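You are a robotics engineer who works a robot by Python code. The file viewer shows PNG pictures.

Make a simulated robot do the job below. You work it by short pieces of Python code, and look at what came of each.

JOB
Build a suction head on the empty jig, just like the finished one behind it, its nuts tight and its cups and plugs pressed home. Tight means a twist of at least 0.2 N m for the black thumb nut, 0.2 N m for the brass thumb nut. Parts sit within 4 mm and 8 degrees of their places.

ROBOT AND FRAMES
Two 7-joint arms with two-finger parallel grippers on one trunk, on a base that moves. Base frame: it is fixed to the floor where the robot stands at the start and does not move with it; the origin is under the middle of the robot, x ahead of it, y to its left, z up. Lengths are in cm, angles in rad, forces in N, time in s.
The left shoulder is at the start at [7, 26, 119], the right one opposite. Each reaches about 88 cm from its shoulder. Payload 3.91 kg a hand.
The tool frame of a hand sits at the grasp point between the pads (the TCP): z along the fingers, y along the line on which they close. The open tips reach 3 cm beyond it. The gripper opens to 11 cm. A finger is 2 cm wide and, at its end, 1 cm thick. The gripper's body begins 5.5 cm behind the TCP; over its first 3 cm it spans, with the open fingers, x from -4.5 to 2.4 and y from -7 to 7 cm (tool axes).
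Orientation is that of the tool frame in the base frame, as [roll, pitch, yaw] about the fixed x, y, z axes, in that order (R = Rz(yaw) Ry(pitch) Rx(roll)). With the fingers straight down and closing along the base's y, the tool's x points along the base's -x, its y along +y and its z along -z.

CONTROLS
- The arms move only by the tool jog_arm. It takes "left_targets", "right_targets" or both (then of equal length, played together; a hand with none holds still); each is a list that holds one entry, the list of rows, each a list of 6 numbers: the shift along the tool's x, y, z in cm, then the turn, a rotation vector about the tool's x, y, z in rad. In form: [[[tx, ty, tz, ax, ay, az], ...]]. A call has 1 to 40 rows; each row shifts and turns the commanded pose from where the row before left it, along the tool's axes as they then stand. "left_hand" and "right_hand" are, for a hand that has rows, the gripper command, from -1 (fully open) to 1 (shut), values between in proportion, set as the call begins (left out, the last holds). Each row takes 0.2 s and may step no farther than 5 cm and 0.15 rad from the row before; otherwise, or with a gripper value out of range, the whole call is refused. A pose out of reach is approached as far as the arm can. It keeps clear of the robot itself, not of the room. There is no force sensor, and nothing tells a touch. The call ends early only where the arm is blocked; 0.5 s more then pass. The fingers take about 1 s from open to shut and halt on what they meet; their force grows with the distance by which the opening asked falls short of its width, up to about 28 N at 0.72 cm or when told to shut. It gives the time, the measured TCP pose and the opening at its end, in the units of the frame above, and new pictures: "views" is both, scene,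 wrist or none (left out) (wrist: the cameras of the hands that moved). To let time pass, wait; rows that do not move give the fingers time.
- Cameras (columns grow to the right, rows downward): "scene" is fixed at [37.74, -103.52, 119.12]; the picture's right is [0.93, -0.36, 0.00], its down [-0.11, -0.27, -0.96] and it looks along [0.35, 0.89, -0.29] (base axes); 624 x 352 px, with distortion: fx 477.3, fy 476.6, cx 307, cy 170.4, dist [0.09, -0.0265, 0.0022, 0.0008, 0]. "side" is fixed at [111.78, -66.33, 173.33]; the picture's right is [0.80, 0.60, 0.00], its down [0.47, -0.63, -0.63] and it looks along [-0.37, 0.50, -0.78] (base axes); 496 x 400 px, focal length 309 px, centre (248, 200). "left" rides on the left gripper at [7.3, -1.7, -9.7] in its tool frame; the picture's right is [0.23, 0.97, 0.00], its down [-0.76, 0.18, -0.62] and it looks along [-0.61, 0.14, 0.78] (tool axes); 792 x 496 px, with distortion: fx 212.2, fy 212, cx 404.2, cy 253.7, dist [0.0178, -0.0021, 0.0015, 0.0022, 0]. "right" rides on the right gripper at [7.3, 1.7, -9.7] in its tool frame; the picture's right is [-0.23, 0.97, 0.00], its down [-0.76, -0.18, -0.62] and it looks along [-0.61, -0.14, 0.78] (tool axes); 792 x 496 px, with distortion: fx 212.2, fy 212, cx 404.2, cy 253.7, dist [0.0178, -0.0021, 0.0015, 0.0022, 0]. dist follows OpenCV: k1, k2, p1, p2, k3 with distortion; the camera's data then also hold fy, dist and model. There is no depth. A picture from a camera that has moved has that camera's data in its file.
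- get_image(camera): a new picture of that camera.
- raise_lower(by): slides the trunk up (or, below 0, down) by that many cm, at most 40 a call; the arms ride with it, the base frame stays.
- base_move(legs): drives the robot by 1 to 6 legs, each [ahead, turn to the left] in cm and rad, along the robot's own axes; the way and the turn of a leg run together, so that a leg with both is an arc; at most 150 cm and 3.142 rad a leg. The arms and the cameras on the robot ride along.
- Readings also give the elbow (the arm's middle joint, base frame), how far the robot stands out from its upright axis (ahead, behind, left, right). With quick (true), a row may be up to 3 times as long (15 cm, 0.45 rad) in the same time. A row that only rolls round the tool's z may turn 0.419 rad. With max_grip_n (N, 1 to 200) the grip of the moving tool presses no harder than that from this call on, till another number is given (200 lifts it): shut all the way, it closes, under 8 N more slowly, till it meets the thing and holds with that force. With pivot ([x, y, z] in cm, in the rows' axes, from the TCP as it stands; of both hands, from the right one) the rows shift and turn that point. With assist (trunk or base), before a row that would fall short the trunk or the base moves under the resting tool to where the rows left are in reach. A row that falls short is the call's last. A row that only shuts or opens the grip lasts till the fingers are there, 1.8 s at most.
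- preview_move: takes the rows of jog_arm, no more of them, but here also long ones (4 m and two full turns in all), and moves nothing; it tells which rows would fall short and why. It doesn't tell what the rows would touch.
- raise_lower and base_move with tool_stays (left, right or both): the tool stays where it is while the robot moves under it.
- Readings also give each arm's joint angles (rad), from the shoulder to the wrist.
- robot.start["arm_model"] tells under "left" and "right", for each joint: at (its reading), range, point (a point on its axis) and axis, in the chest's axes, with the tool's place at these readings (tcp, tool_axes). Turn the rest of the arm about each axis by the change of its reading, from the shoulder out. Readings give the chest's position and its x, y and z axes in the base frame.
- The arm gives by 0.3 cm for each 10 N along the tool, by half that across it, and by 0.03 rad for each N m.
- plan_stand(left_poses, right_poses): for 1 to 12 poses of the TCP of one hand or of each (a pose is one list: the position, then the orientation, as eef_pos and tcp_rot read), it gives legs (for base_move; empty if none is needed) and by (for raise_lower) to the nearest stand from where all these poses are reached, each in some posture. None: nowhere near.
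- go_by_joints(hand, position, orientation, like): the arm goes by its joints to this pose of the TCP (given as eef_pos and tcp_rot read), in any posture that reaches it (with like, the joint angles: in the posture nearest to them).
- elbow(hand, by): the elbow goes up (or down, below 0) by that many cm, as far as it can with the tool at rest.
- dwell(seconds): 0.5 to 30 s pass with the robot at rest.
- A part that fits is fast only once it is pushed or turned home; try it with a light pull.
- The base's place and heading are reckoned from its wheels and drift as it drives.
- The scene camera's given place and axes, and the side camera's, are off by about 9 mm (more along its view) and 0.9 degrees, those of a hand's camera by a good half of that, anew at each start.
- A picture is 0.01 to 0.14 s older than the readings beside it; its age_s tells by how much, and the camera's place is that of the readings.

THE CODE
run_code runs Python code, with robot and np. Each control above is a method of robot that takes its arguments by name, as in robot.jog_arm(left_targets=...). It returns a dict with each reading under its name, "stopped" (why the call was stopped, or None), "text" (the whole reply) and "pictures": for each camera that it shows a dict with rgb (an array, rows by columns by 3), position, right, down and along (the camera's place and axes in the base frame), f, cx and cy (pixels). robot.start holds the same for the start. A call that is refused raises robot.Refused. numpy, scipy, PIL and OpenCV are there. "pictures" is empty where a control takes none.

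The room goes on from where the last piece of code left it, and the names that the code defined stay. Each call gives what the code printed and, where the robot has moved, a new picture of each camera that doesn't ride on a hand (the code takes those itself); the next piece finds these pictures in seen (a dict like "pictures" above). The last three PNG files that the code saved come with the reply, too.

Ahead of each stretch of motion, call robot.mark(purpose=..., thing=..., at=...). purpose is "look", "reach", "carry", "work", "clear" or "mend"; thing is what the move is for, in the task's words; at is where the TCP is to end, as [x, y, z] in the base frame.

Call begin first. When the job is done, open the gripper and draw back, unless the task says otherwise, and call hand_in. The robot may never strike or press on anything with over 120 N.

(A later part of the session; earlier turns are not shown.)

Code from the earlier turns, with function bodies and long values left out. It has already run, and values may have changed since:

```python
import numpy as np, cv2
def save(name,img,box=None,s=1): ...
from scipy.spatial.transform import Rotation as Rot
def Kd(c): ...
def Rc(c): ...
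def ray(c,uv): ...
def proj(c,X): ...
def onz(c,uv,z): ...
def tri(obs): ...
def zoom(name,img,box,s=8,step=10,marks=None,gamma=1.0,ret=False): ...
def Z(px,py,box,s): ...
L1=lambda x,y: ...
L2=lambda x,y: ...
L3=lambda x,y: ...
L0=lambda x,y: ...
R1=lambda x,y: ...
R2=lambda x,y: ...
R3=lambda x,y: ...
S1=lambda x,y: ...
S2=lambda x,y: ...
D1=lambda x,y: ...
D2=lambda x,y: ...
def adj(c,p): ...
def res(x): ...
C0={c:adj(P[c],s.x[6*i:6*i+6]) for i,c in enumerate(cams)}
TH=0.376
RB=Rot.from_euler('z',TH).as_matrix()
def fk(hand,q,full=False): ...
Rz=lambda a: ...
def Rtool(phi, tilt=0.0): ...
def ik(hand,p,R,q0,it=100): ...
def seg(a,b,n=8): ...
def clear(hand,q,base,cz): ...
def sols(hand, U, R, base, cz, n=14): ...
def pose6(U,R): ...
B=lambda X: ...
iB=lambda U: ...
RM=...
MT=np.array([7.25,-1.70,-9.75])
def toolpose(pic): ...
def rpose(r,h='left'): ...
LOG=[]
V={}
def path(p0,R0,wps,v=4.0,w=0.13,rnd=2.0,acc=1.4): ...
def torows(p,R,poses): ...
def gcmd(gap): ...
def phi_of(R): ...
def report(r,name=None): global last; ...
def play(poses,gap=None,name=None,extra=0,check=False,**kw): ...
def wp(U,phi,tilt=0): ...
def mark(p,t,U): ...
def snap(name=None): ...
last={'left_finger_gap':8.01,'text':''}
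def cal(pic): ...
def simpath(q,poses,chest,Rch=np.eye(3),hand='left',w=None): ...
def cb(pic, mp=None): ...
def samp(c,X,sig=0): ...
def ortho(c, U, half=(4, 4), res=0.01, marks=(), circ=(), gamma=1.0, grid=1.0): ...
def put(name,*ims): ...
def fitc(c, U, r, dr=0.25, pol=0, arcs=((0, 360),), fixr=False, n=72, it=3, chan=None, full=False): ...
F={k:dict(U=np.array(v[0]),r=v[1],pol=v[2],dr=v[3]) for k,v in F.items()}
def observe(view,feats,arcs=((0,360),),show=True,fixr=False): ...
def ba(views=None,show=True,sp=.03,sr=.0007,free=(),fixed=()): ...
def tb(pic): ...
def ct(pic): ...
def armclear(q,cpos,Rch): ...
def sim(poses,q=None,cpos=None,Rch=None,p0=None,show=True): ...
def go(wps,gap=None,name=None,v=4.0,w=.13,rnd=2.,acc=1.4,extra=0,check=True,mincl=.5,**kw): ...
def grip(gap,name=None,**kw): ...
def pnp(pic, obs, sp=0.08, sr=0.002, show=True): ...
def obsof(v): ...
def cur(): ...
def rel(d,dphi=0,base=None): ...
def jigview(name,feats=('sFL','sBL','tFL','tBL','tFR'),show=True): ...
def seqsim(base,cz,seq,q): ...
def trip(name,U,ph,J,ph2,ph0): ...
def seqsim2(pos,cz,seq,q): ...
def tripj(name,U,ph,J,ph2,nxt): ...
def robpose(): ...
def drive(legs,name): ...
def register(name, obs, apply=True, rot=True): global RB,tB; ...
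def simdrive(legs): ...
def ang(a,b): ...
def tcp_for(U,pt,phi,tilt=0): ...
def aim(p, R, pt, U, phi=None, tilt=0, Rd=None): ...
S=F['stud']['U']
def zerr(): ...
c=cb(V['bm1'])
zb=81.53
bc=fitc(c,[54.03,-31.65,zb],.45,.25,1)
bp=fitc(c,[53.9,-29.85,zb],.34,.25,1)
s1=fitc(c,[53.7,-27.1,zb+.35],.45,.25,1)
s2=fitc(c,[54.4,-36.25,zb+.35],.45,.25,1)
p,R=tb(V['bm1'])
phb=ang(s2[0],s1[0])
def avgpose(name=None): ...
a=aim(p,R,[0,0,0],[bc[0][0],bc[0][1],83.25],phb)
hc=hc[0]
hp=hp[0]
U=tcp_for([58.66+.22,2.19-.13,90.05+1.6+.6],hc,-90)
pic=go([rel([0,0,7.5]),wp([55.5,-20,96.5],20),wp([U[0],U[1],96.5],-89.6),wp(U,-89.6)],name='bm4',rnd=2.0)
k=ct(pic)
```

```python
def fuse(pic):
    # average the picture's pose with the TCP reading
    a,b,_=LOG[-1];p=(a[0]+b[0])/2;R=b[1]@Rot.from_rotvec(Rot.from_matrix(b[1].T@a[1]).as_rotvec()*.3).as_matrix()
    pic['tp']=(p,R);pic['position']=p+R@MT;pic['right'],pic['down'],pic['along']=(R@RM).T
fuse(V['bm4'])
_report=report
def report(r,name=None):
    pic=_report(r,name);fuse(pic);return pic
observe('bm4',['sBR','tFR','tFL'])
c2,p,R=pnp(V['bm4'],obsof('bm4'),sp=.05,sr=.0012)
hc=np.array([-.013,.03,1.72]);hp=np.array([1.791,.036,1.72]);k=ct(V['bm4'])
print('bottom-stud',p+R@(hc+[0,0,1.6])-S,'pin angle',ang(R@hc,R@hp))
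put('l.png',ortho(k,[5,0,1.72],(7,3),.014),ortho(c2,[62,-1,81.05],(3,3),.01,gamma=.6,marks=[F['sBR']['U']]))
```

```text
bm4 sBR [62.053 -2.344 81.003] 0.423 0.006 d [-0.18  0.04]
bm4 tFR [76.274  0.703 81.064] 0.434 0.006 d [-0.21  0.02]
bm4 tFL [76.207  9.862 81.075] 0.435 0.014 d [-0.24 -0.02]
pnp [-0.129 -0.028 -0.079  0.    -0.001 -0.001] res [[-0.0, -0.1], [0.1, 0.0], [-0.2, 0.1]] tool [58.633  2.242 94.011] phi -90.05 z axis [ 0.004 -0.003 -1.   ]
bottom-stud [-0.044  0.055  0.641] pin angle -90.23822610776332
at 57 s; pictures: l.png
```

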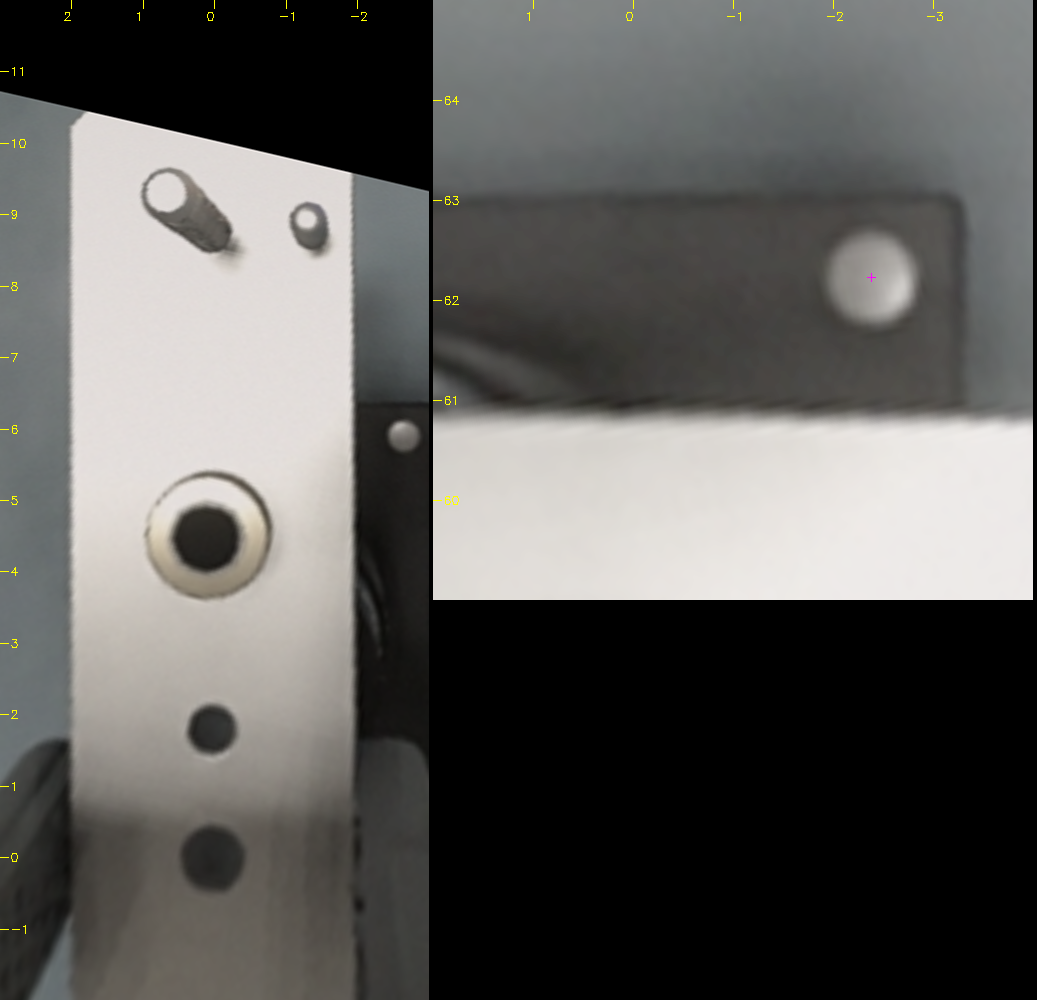

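```python
c2,p,R=pnp(V['bm4'],obsof('bm4'),sp=.15,sr=.0012)
e=p+R@(hc+[0,0,1.6])-S;print(e)
pic=go([rel([-e[0],-e[1],-.3],.1),rel([-e[0],-e[1],-1.35],.1)],name='bm5',v=.4,acc=.5,rnd=.05,extra=1)
observe('bm5',['sBR','tFR','tFL'],show=False)
c2,p,R=pnp(pic,obsof('bm5'),sp=.15,sr=.0012);k=ct(pic)
print(fitc(k,hp,.34,.3,1))
print('bottom-stud',p+R@(hc+[0,0,1.6])-S,'pin angle',ang(R@hc,R@hp),zerr())
save('l.png',pic,(320,140,500,310),s=5)
```

```text
pnp [-0.148 -0.03  -0.1   -0.    -0.    -0.   ] res [[-0.0, -0.1], [0.1, 0.0], [-0.2, 0.1]] tool [58.645  2.234 94.03 ] phi -90.04 z axis [ 0.003 -0.003 -1.   ]
[-0.035  0.048  0.66 ]
sim ok clear toy,card,back,side [62.  16.9 26.3 26.9] q [ 1.65  1.06 -2.15  1.81 -1.07 -0.08 -2.51] elbow [ 41.  12. 131.] limit margin [1.29 1.46 0.42 0.69 0.37 1.93 0.49] dq 0.02
[bm5] t=57.6 stop=None tcp=[58.72  2.05 93.48] phi=-90.1 err=[-0.22  0.05  0.86] rerr=[ 0.001 -0.004 -0.011] read-err=[-0.01  0.1   0.02] gap=3.99 q=[ 1.66  1.08 -2.14  1.82 -1.08 -0.08 -2.53] elbow=[ 41.  13. 131.] cz=130.99
pnp [-0.048 -0.051  0.037 -0.     0.    -0.001] res [[-0.0, -0.1], [0.1, 0.0], [-0.1, 0.1]] tool [58.758  2.097 93.432] phi -89.98 z axis [ 0.005  0.001 -1.   ]
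(array([1.791, 0.036, 1.72 ]), np.float64(0.342), 0.004)
bottom-stud [ 0.086 -0.076  0.062] pin angle -90.17423861239466 0.8692015138526301
at 58 s; pictures: scene, side, l.png
```

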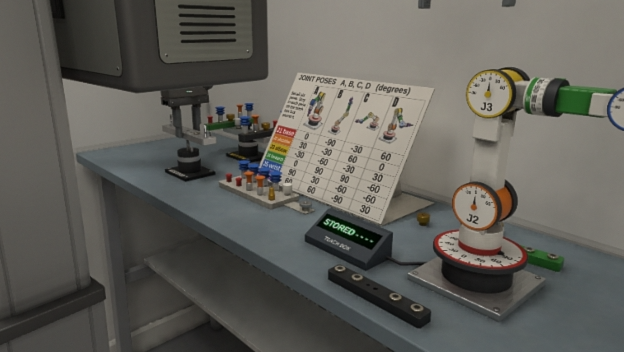

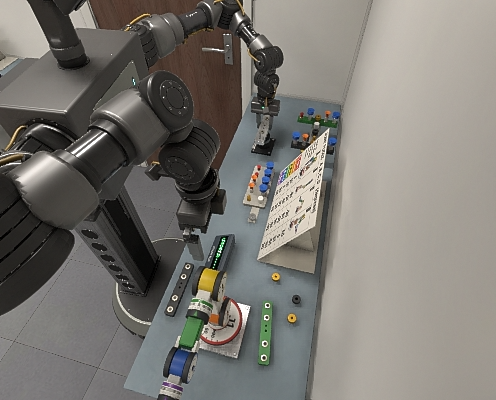

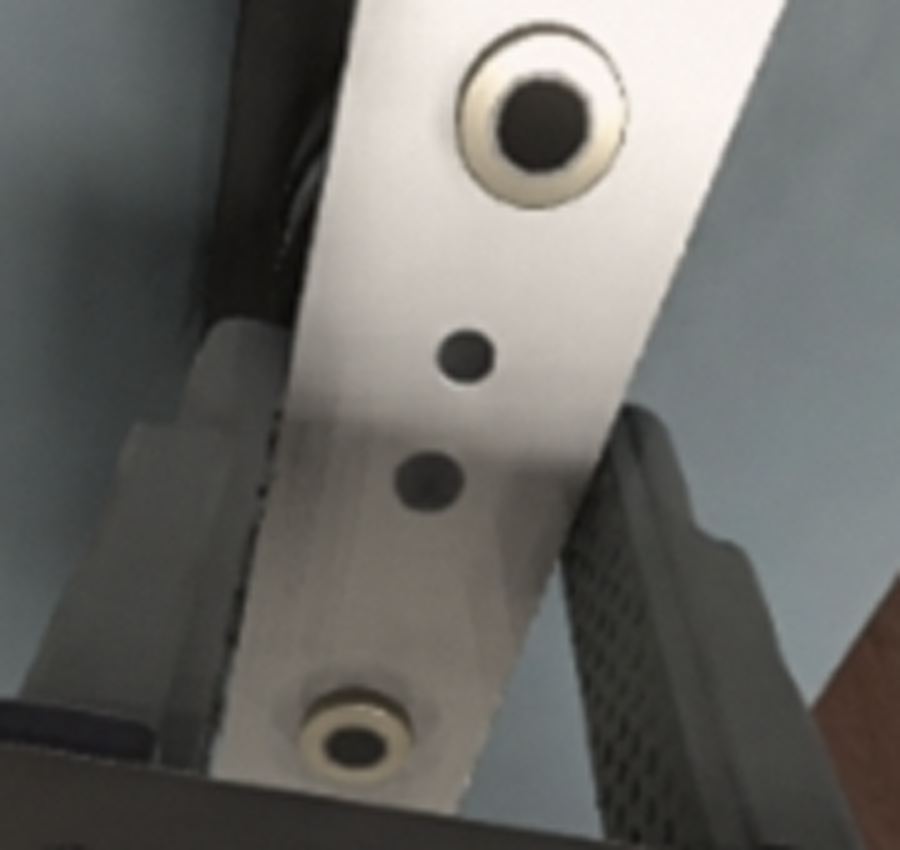

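```python
mark('carry','aluminium beam onto the stud',[58.66,2.19,89.55])
pic=play([rel([-.03,.03,.4]),rel([-.08,.07,.62]),rel([-.13,.11,.62]),rel([-.17,.14,.6])],name='bm6',extra=1)
observe('bm6',['sBR','tFR','tFL'],show=False)
c2,p,R=pnp(pic,obsof('bm6'),sp=.15,sr=.0012);k=ct(pic)
print('bottom-stud',p+R@(hc+[0,0,1.6])-S,'pin angle',ang(R@hc,R@hp),zerr())
```

```text
[bm6] t=59.0 stop=None tcp=[58.58  2.28 93.24] phi=-90.0 err=[-0.19  0.14  0.02] rerr=[-0.002 -0.002 -0.008] read-err=[-0.15  0.01 -0.05] gap=3.99 q=[ 1.66  1.09 -2.14  1.82 -1.08 -0.08 -2.53] elbow=[ 41.  13. 131.] cz=130.96
pnp [-0.067 -0.044  0.019 -0.    -0.     0.   ] res [[-0.0, -0.0], [0.1, -0.0], [-0.1, 0.0]] tool [58.576  2.279 93.178] phi -89.99 z axis [ 0.002 -0.002 -1.   ]
bottom-stud [-0.105  0.095 -0.192] pin angle -90.18358198943656 -0.0026807290781363236
at 59 s; pictures: scene, side
```

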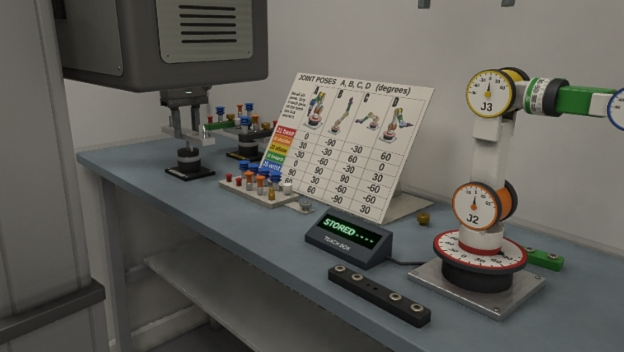

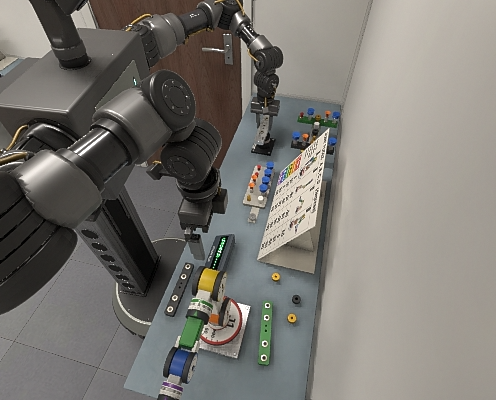

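```python
pic=go([rel([.04,-.035,-.4]),rel([.04,-.035,-2.5])],name='bm7',v=.6,acc=.6,rnd=.1)
observe('bm7',['sBR','tFR','tFL'],show=False)
c2,p,R=pnp(pic,obsof('bm7'),sp=.15,sr=.0012);print('bottom-stud',p+R@(hc+[0,0,1.6])-S,zerr())
if zerr()<.2:
    pic=go([rel([0,0,-1.4])],name='bm8',v=.6,acc=.6,extra=1)
    observe('bm8',['sBR','tFR','tFL'],show=False)
    c2,p,R=pnp(pic,obsof('bm8'),sp=.15,sr=.0012);print('top',p+R@hc,zerr())
save('l.png',pic,(320,140,500,310),s=5)
```

```text
sim ok clear toy,card,back,side [62.1 16.1 26.5 27. ] q [ 1.6   1.05 -2.15  1.77 -1.02 -0.09 -2.53] elbow [ 42.  12. 130.] limit margin [1.32 1.45 0.41 0.7  0.39 1.91 0.47] dq 0.02
[bm7] t=60.3 stop=None tcp=[58.66  2.29 90.66] phi=-90.0 err=[-0.15  0.18 -0.06] rerr=[-0.004 -0.003 -0.009] read-err=[-0.12  0.06  0.07] gap=3.99 q=[ 1.6   1.06 -2.15  1.78 -1.02 -0.1  -2.55] elbow=[ 41.  12. 130.] cz=130.97
pnp [-0.    -0.05  -0.034  0.    -0.     0.   ] res [[0.0, 0.0], [-0.0, 0.0], [-0.0, -0.1]] tool [58.617  2.257 90.688] phi -90.04 z axis [ 0.003 -0.004 -1.   ]
bottom-stud [-0.062  0.066 -2.682] -0.02691512283658426
sim ok clear toy,card,back,side [62.  15.5 26.5 27.3] q [ 1.56  1.04 -2.15  1.75 -0.99 -0.1  -2.55] elbow [ 42.  12. 129.] limit margin [1.38 1.44 0.42 0.75 0.45 1.9  0.45] dq 0.02
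[bm8] t=61.3 stop=None tcp=[58.67  2.15 89.81] phi=-89.9 err=[-0.14  0.04  0.49] rerr=[-0.001 -0.004 -0.008] read-err=[-0.13 -0.01  0.03] gap=3.99 q=[ 1.57  1.05 -2.15  1.76 -1.   -0.1  -2.56] elbow=[ 42.  12. 129.] cz=130.88
pnp [-0.053  0.055  0.047 -0.    -0.001  0.001] res [[-0.0, 0.1], [0.0, -0.1], [-0.0, -0.0]] tool [58.646  2.231 89.821] phi -90.02 z axis [ 0.004 -0.002 -1.   ]
top [58.623  2.241 88.101] 0.5031995679734109
at 61 s; pictures: scene, side, l.png
```

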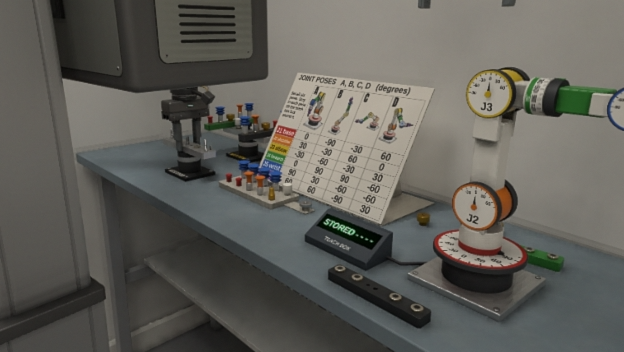

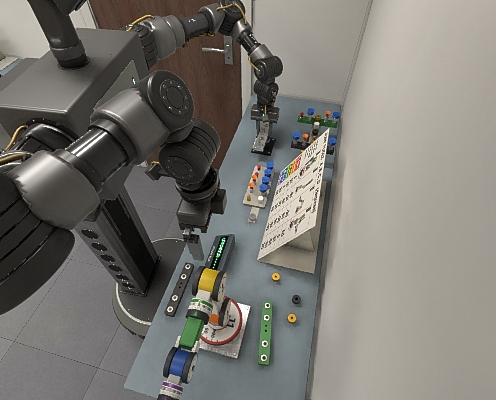

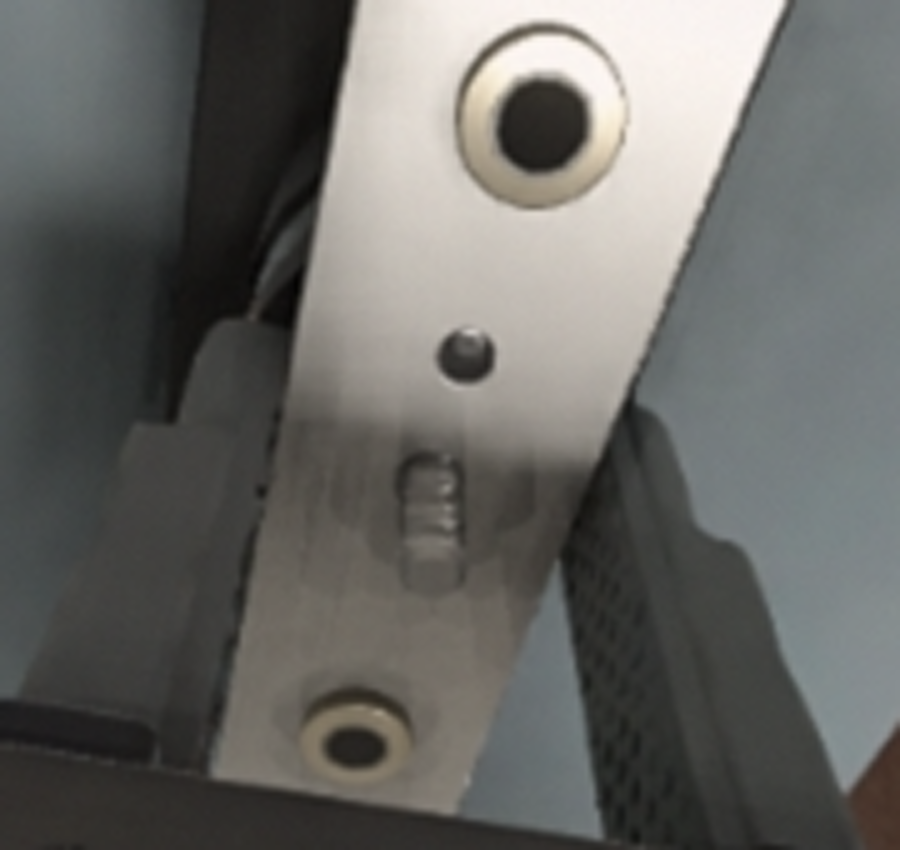

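```python
cs={}
for v in ['f6','f7','f9','bm4','bm5','bm7','bm8','s0']:
    cs[v]=pnp(V[v],obsof(v),sp=.15,sr=.0012,show=False)[0]
put('l.png',*[ortho(cs[v],[80.1,4,88.0],(3,3),.014,gamma=.8) for v in ['f6','bm4','bm8','s0']])
put('r.png',zoom('',V['bm8'],(0,100,270,340),s=4,ret=True,gamma=.6,step=20),zoom('',robot.get_image(camera='scene')['pictures']['scene'],(165,110,265,185),s=8,ret=True,gamma=.7))
```

```text
at 61 s; pictures: l.png, r.png
```

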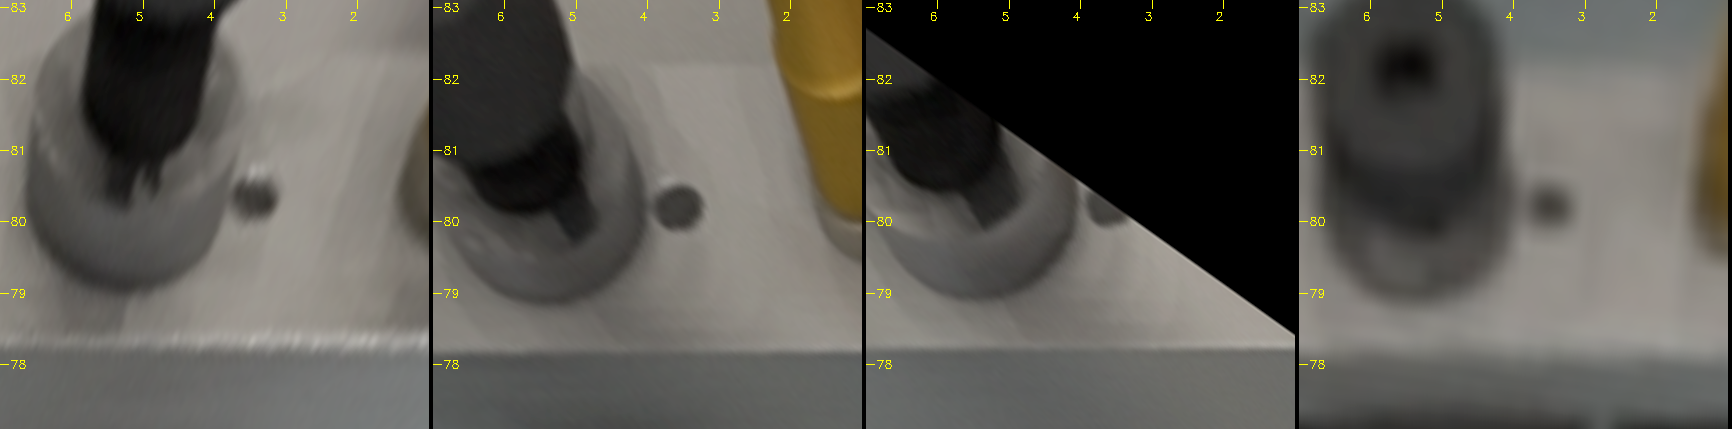

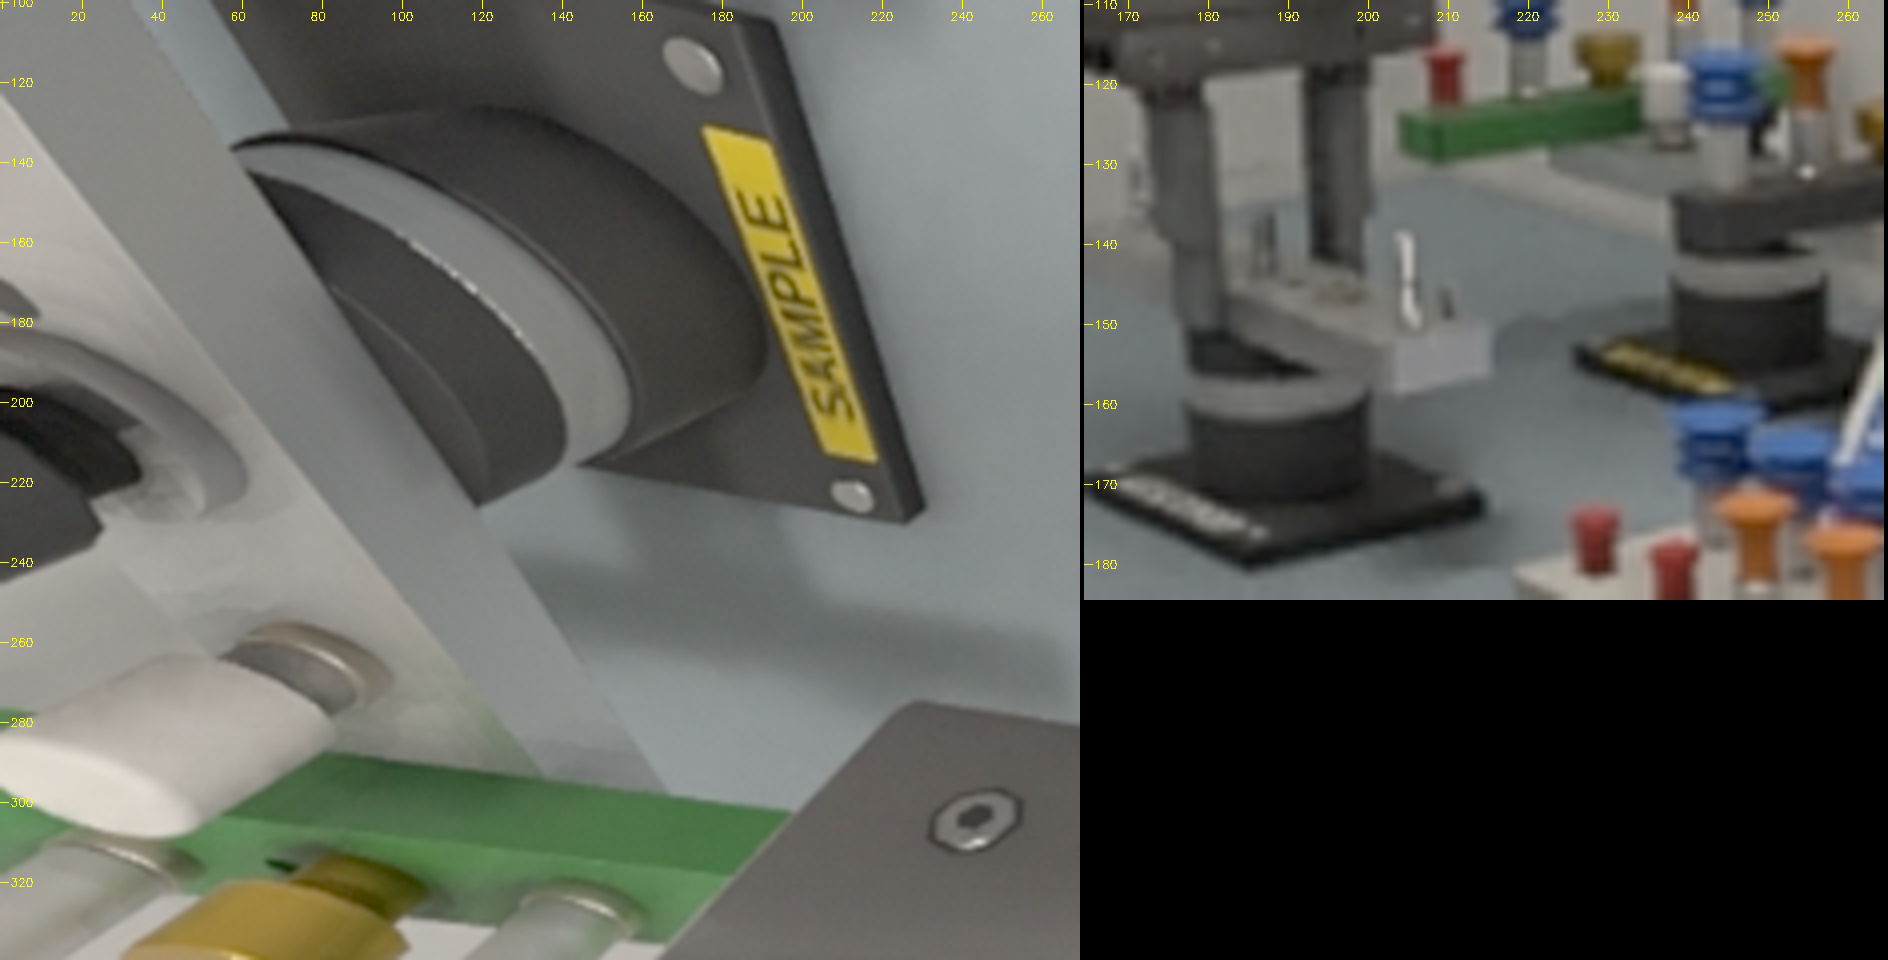

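```python
mark('clear','aluminium beam',[58.7,2.2,95])
pic=play([rel([0,0,.25]),rel([0,0,.48])],gap=5.4,name='bm9')
pic=go([rel([0,0,5.5])],name='bm10',v=3)
save('r.png',pic,(150,0,650,340),s=3)
mark('reach','washer',[63.9,-38.4,84])
pic=go([wp([61,-15,95.5],-60),wp([64.2,-38.45,92],-20),wp([64.2,-38.45,88],-20)],name='w1',gap=4.2,rnd=2.5)
save('l.png',pic,(250,60,570,340),s=4)
put('s.png',ortho(cb(pic),[64,-38.4,81.8],(3,3),.008))
```

```text
[bm9] t=62.1 stop=None tcp=[58.66  2.12 89.79] phi=-90.0 err=[-0.14  0.01 -0.01] rerr=[-0.001 -0.003 -0.008] read-err=[-0.12 -0.01  0.03] gap=5.36 q=[ 1.57  1.05 -2.15  1.76 -1.   -0.1  -2.56] elbow=[ 42.  13. 129.] cz=130.98
sim ok clear toy,card,back,side [61.9 16.1 26.5 26.7] q [ 1.7   1.09 -2.12  1.84 -1.14 -0.06 -2.5 ] elbow [ 41.  13. 132.] limit margin [1.27 1.45 0.42 0.67 0.33 1.91 0.46] dq 0.05
[bm10] t=63.3 stop=None tcp=[58.68  2.3  95.29] phi=-90.0 err=[-0.12  0.2  -0.01] rerr=[-0.003 -0.005 -0.009] read-err=[-0.17  0.04  0.01] gap=5.36 q=[ 1.7   1.1  -2.11  1.85 -1.14 -0.06 -2.52] elbow=[ 40.  13. 132.] cz=130.99
sim ok clear toy,card,back,side [28.3  3.9 17.2 26.9] q [ 1.39  0.1  -1.92  1.61 -1.21 -0.19 -0.51] elbow [ 61. -17. 123.] limit margin [1.28 0.5  0.47 0.5  0.21 1.81 0.56] dq 0.1
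[w1] t=66.5 stop=None tcp=[ 63.84 -38.48  88.03] phi=-20.4 err=[-0.36 -0.03  0.03] rerr=[-0.003 -0.005 -0.008] read-err=[-0.19  0.01  0.11] gap=4.14 q=[ 1.39  0.1  -1.92  1.63 -1.2  -0.21 -0.5 ] elbow=[ 61. -17. 123.] cz=131.19
at 67 s; pictures: scene, side, r.png, l.png, s.png
```

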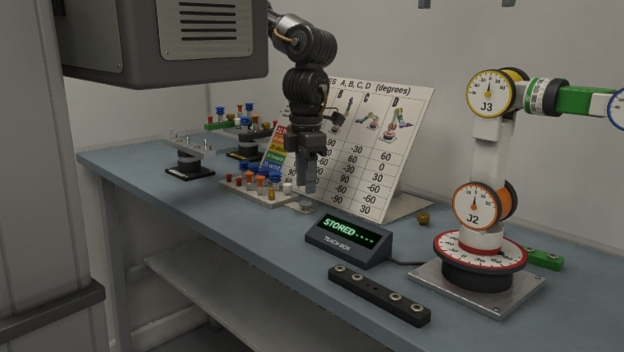

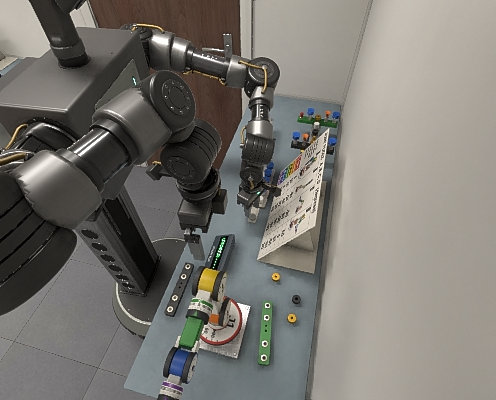

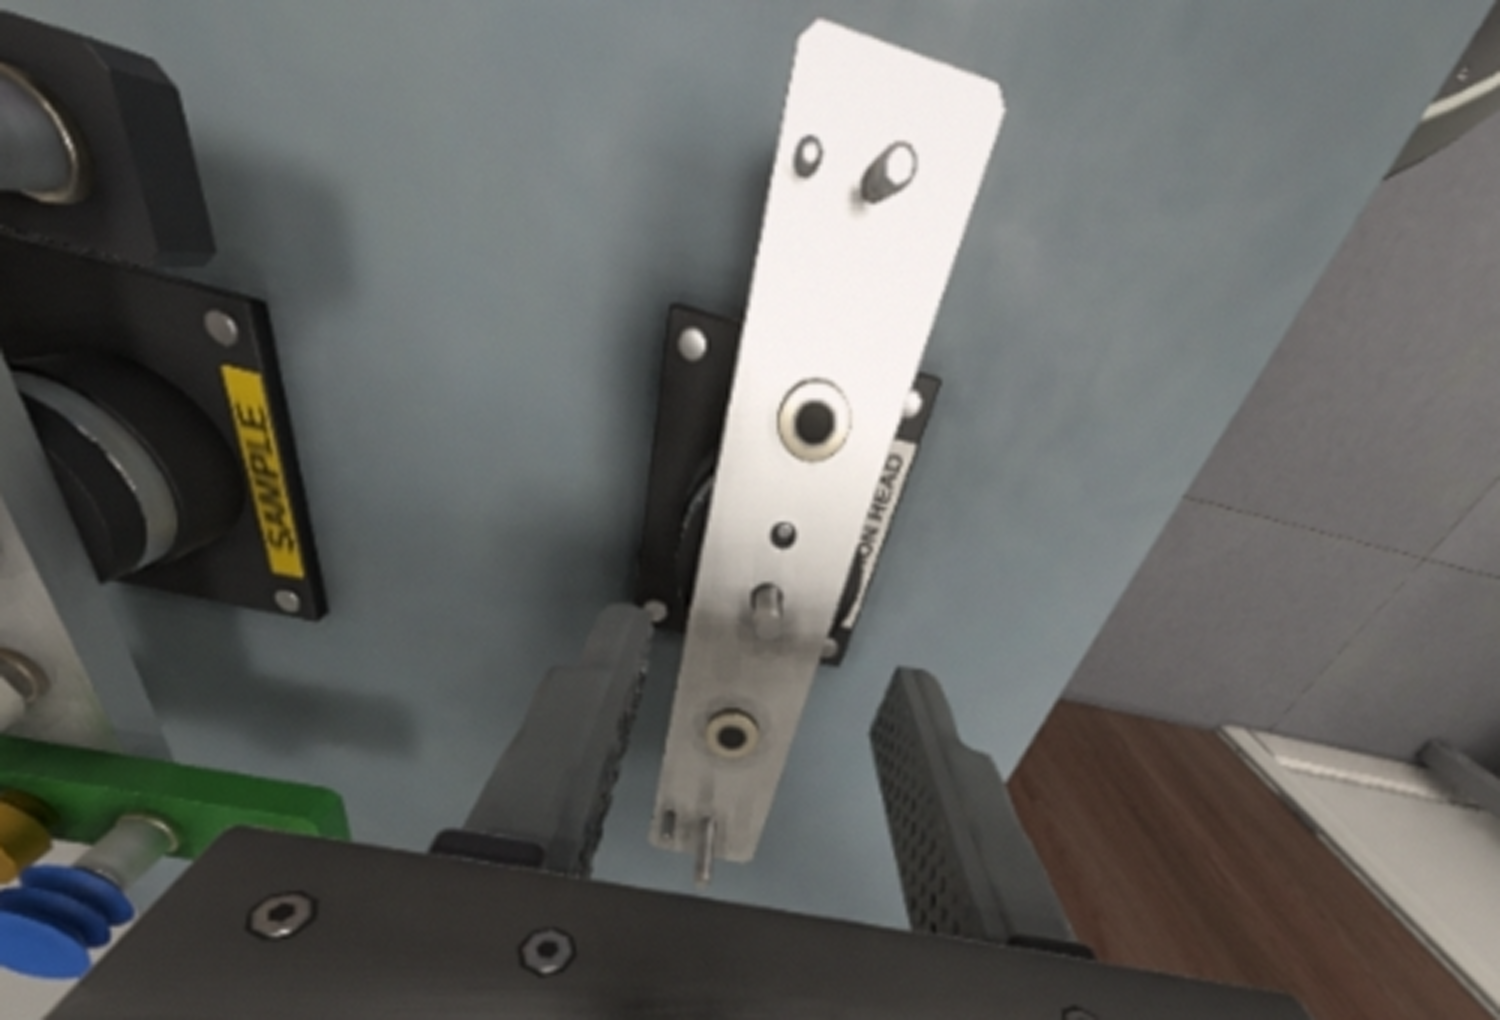

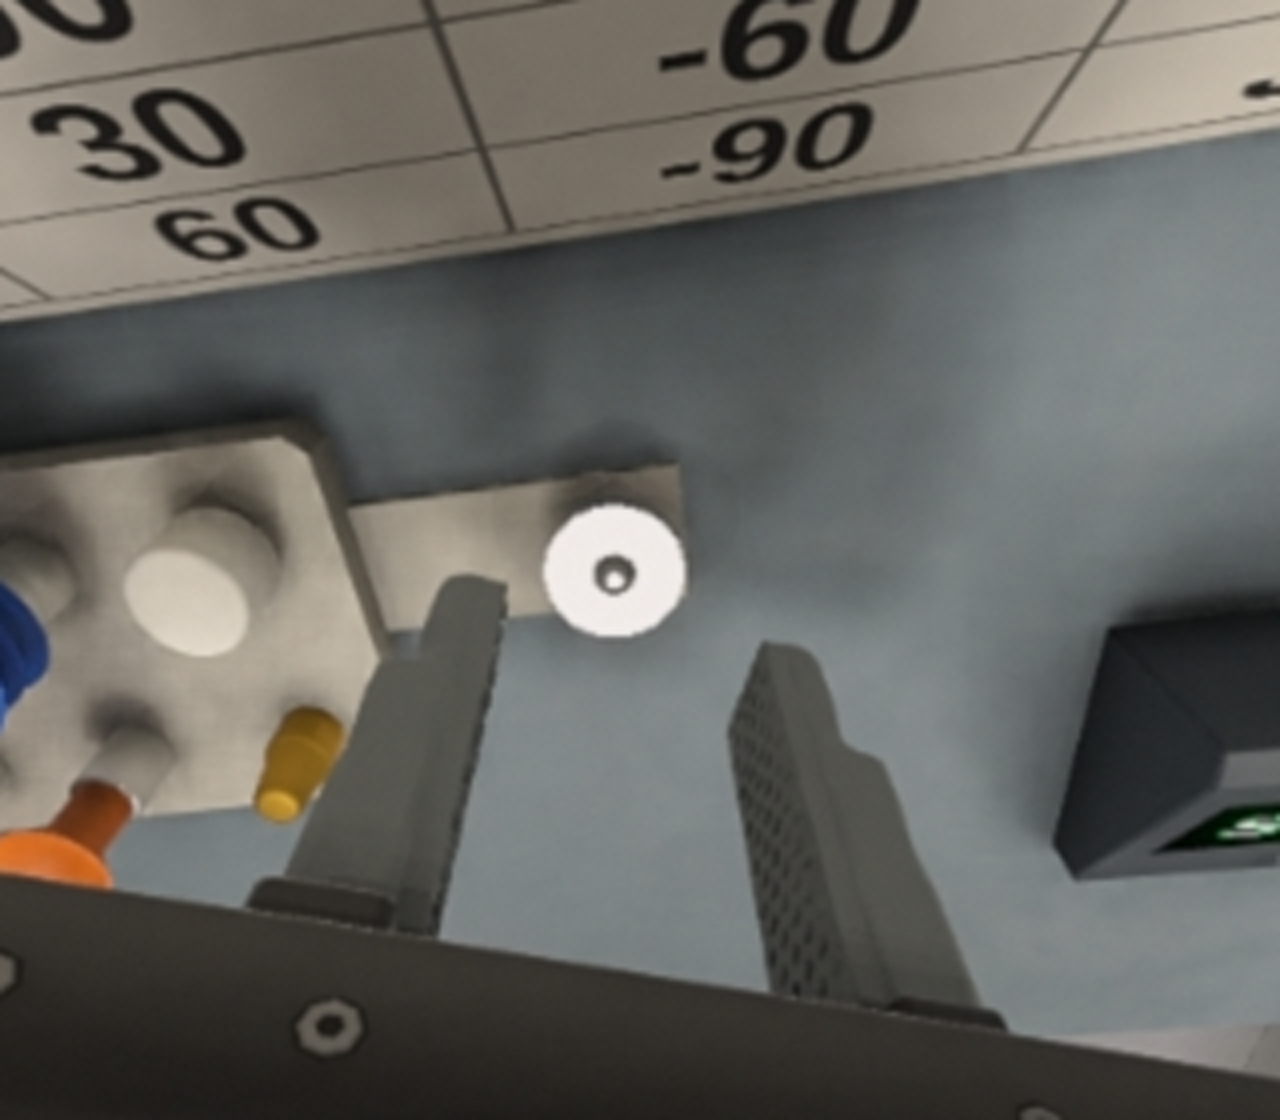

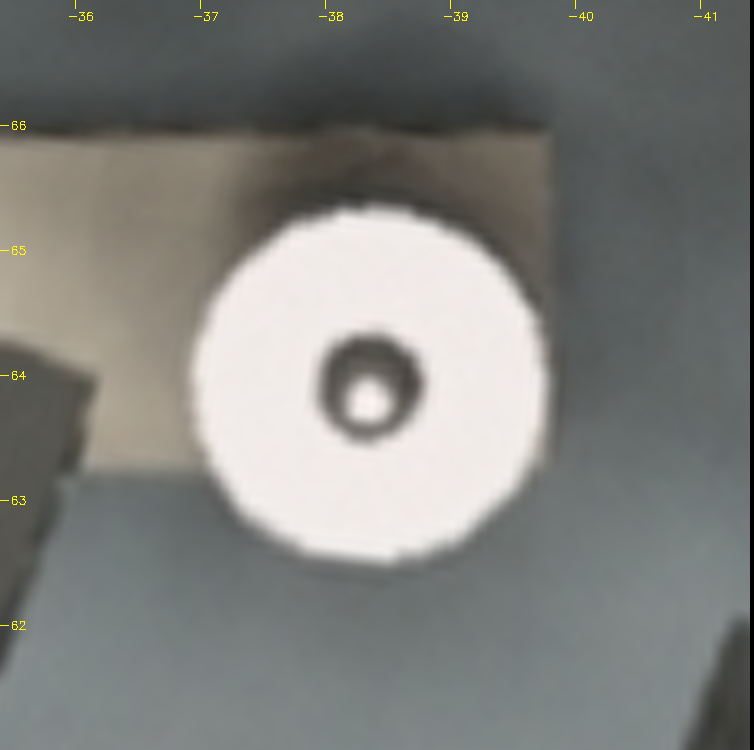

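```python
c5=pnp(V['sp5'],obsof('sp5'),sp=.15,sr=.0012,show=False)[0];cw=cb(V['w1'])
put('l.png',ortho(c5,[64,-38.4,81.6],(3,4),.01),ortho(cw,[64,-38.4,81.6],(3,4),.01))
sc=dict(C0['scene']);sc['position']=sc['position']@Rz(TH)+[-.26,0,.12]
for kk in ['right','down','along']: sc[kk]=sc[kk]@Rz(TH)
zoom('r.png',sc,(290,190,322,220),s=25,step=5,marks=proj(sc,[[63.67,-38.41,z] for z in (80,80.5,81,81.5,82)]+[[63.67-1.3,-38.41+.5,z] for z in (81,81.5,82)]))
print(fitc(cw,[63.93,-38.36,81.6],1.4,.3,-1))
```

```text
(array([ 63.828, -38.344,  81.6  ]), np.float64(1.43), 0.008)
at 67 s; pictures: l.png, r.png
```

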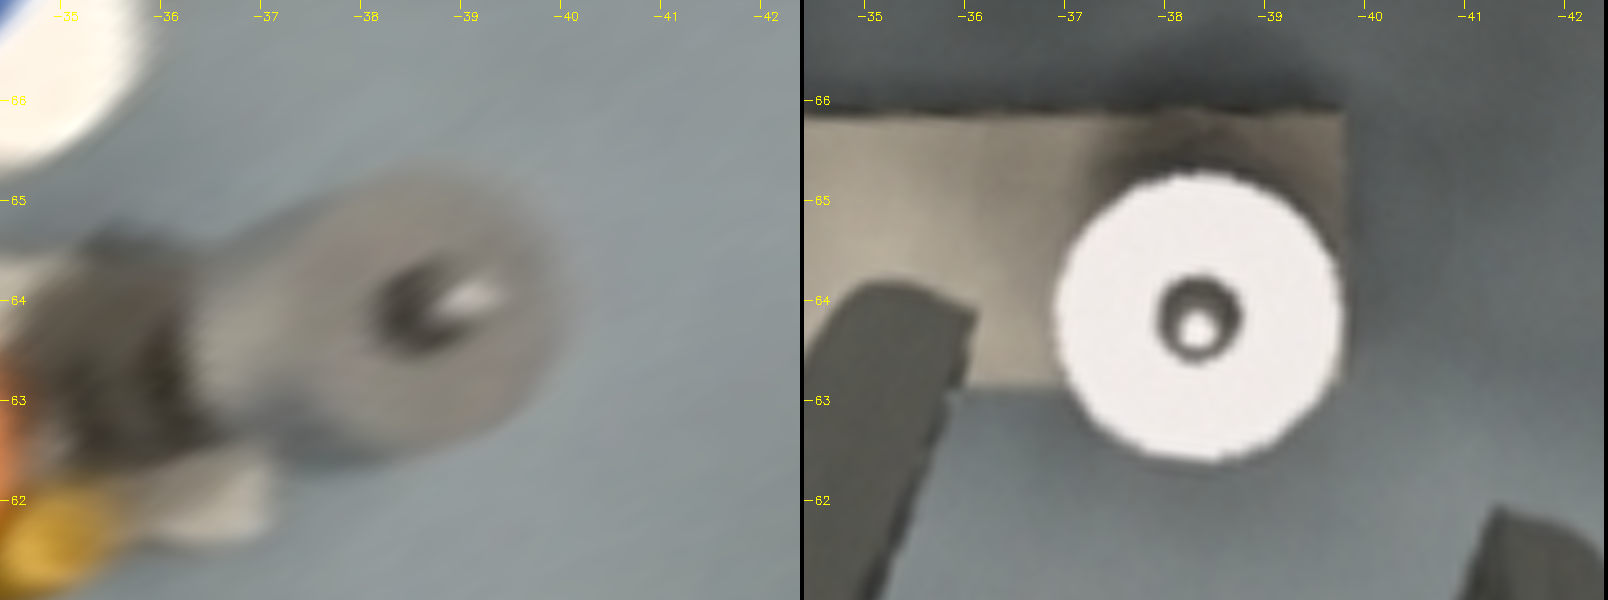

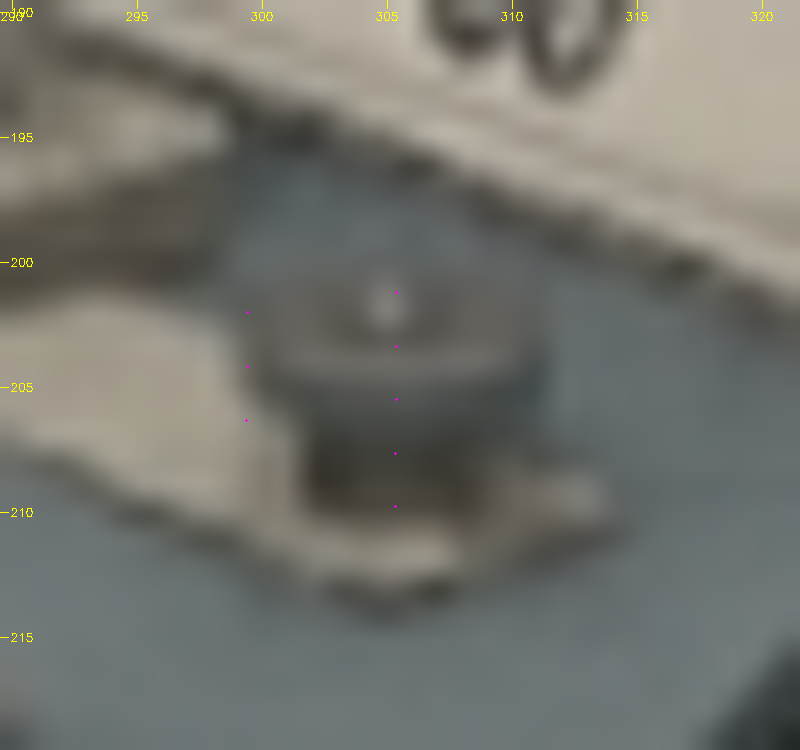

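```python
p,R=tb(V['w1'])
pic=go([aim(p,R,[0,0,0],[63.89,-38.35,83.9],-20)],name='w2',v=1.5,acc=1)
k=ct(pic);print(fitc(k,[0,0,2.17],1.4,.35,0))
save('r.png',pic,(320,140,500,310),s=5)
o=fitc(k,[0,0,2.17],1.4,.35,0)[0]
if abs(o[1])<.2 and abs(o[0])<.3:
    pic=grip(0,'w3');k=ct(pic);print(fitc(k,[0,0,2.17],1.4,.35,0))
    save('l.png',pic,(320,140,500,310),s=5)
```

```text
sim ok clear toy,card,back,side [28.3  1.7 17.  56.7] q [ 1.32  0.08 -1.97  1.49 -1.14 -0.21 -0.59] elbow [ 60. -18. 121.] limit margin [1.59 0.48 0.6  0.93 0.27 1.79 2.41] dq 0.05
[w2] t=67.7 stop=None tcp=[ 63.93 -38.27  83.94] phi=-19.9 err=[-0.41  0.06  0.12] rerr=[-0.006 -0.003 -0.007] read-err=[-0.18 -0.01 -0.04] gap=4.14 q=[ 1.32  0.08 -1.96  1.53 -1.14 -0.24 -0.58] elbow=[ 60. -17. 121.] cz=131.19
(array([-0.027,  0.016,  2.17 ]), np.float64(1.413), 0.005)
[w3] t=68.5 stop=None tcp=[ 63.87 -38.35  83.95] phi=-20.1 err=[-0.47 -0.02  0.14] rerr=[-0.003 -0.006 -0.009] read-err=[ 0.05 -0.01 -0.02] gap=2.7 q=[ 1.32  0.08 -1.96  1.53 -1.14 -0.24 -0.57] elbow=[ 60. -17. 121.] cz=131.18
(array([-0.002,  0.036,  2.17 ]), np.float64(1.399), 0.008)
at 69 s; pictures: scene, side, r.png, l.png
```

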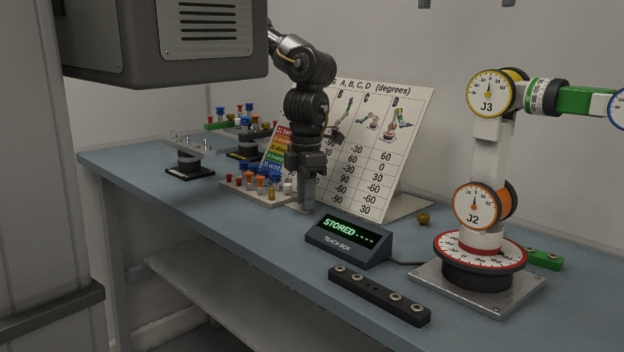

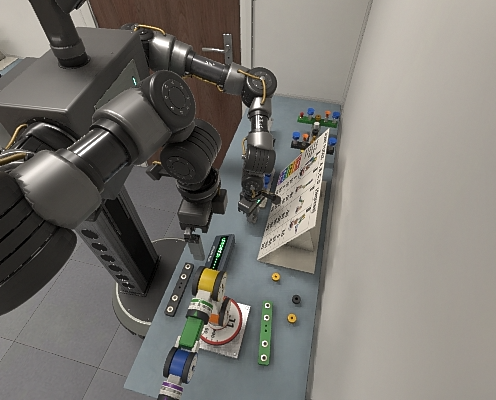

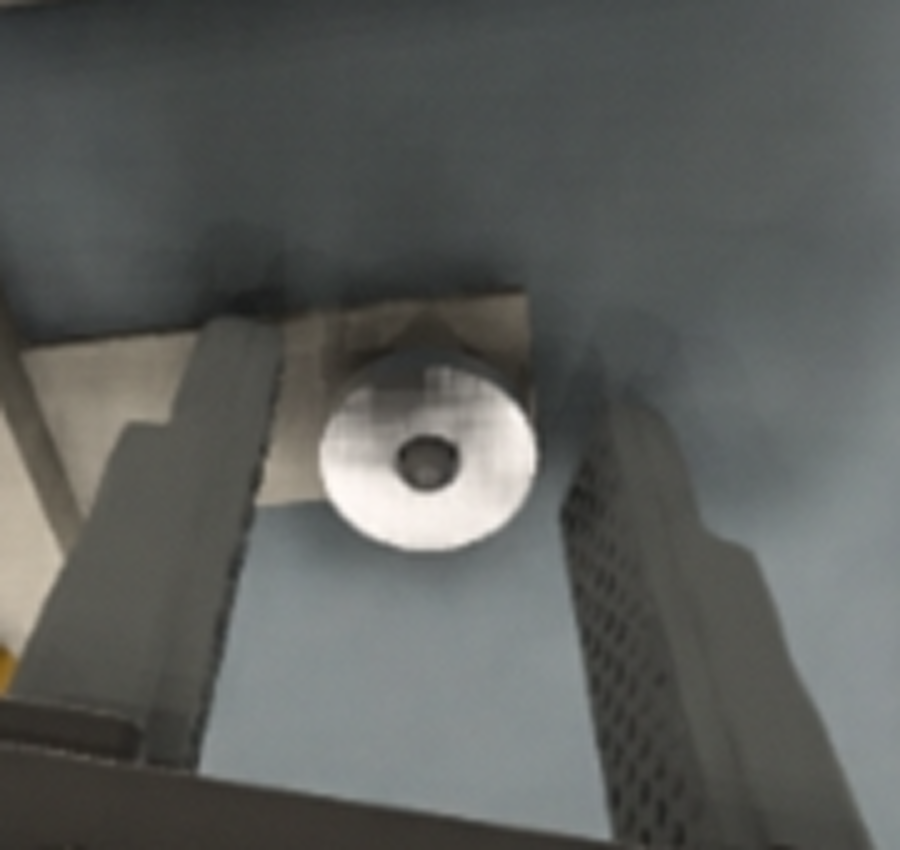

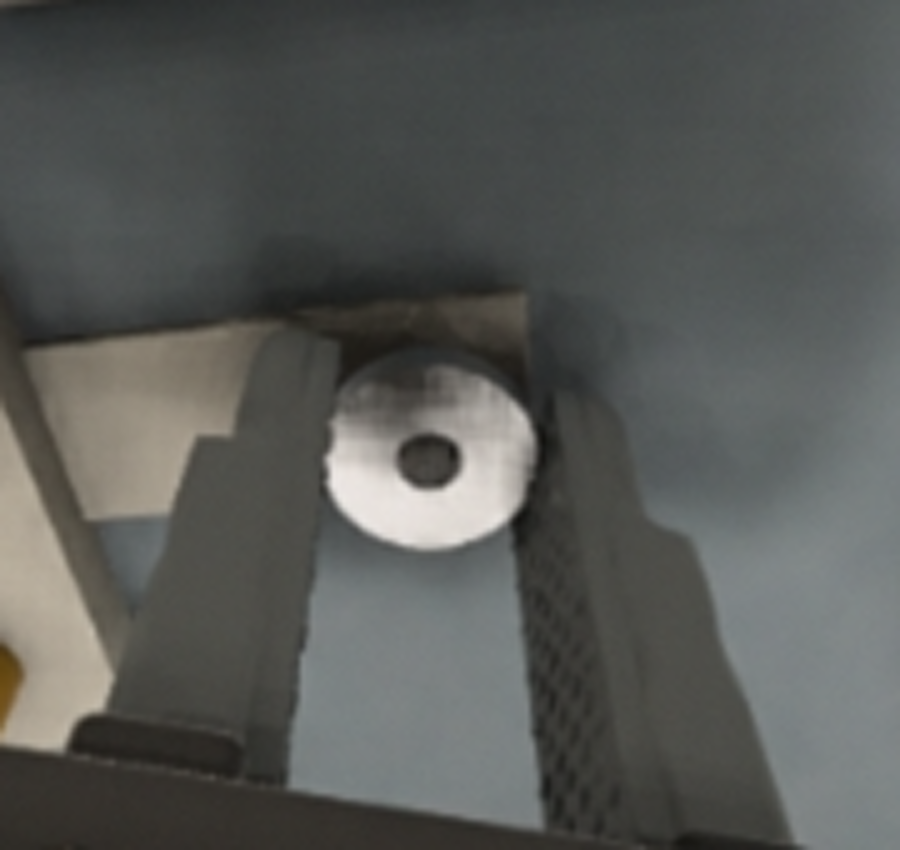

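```python
mark('carry','washer onto the centre stud',[58.66,2.19,91.1])
pic=go([rel([0,0,3]),wp([61,-33,95],-5),wp([58.85,2.05,97],90),wp([58.85,2.05,93.35],90)],name='w4',rnd=2.0)
k=ct(pic);print(fitc(k,[0,0,2.17],1.4,.35,0),fitc(k,[0,0,2.17],.45,.25,0))
save('l.png',pic,(250,20,570,340),s=4)
```

```text
sim ok clear toy,card,back,side [28.4  2.1 17.  26.4] q [ 1.46  1.11 -1.84  1.79 -1.22 -0.13  0.57] elbow [ 40.  13. 128.] limit margin [1.43 0.48 0.61 0.45 0.13 1.8  2.39] dq 0.14
[w4] t=73.0 stop=None tcp=[58.64  2.25 93.24] phi=89.8 err=[-0.21  0.2  -0.11] rerr=[-0.007 -0.002 -0.004] read-err=[0.01 0.01 0.08] gap=2.7 q=[ 1.54  1.1  -1.98  1.8  -1.14 -0.11  0.58] elbow=[ 40.  13. 130.] cz=131.53
(array([0.01 , 0.029, 2.17 ]), np.float64(1.386), 0.011) (array([-0.027,  0.035,  2.17 ]), np.float64(0.407), 0.011)
at 73 s; pictures: scene, side, l.png
```

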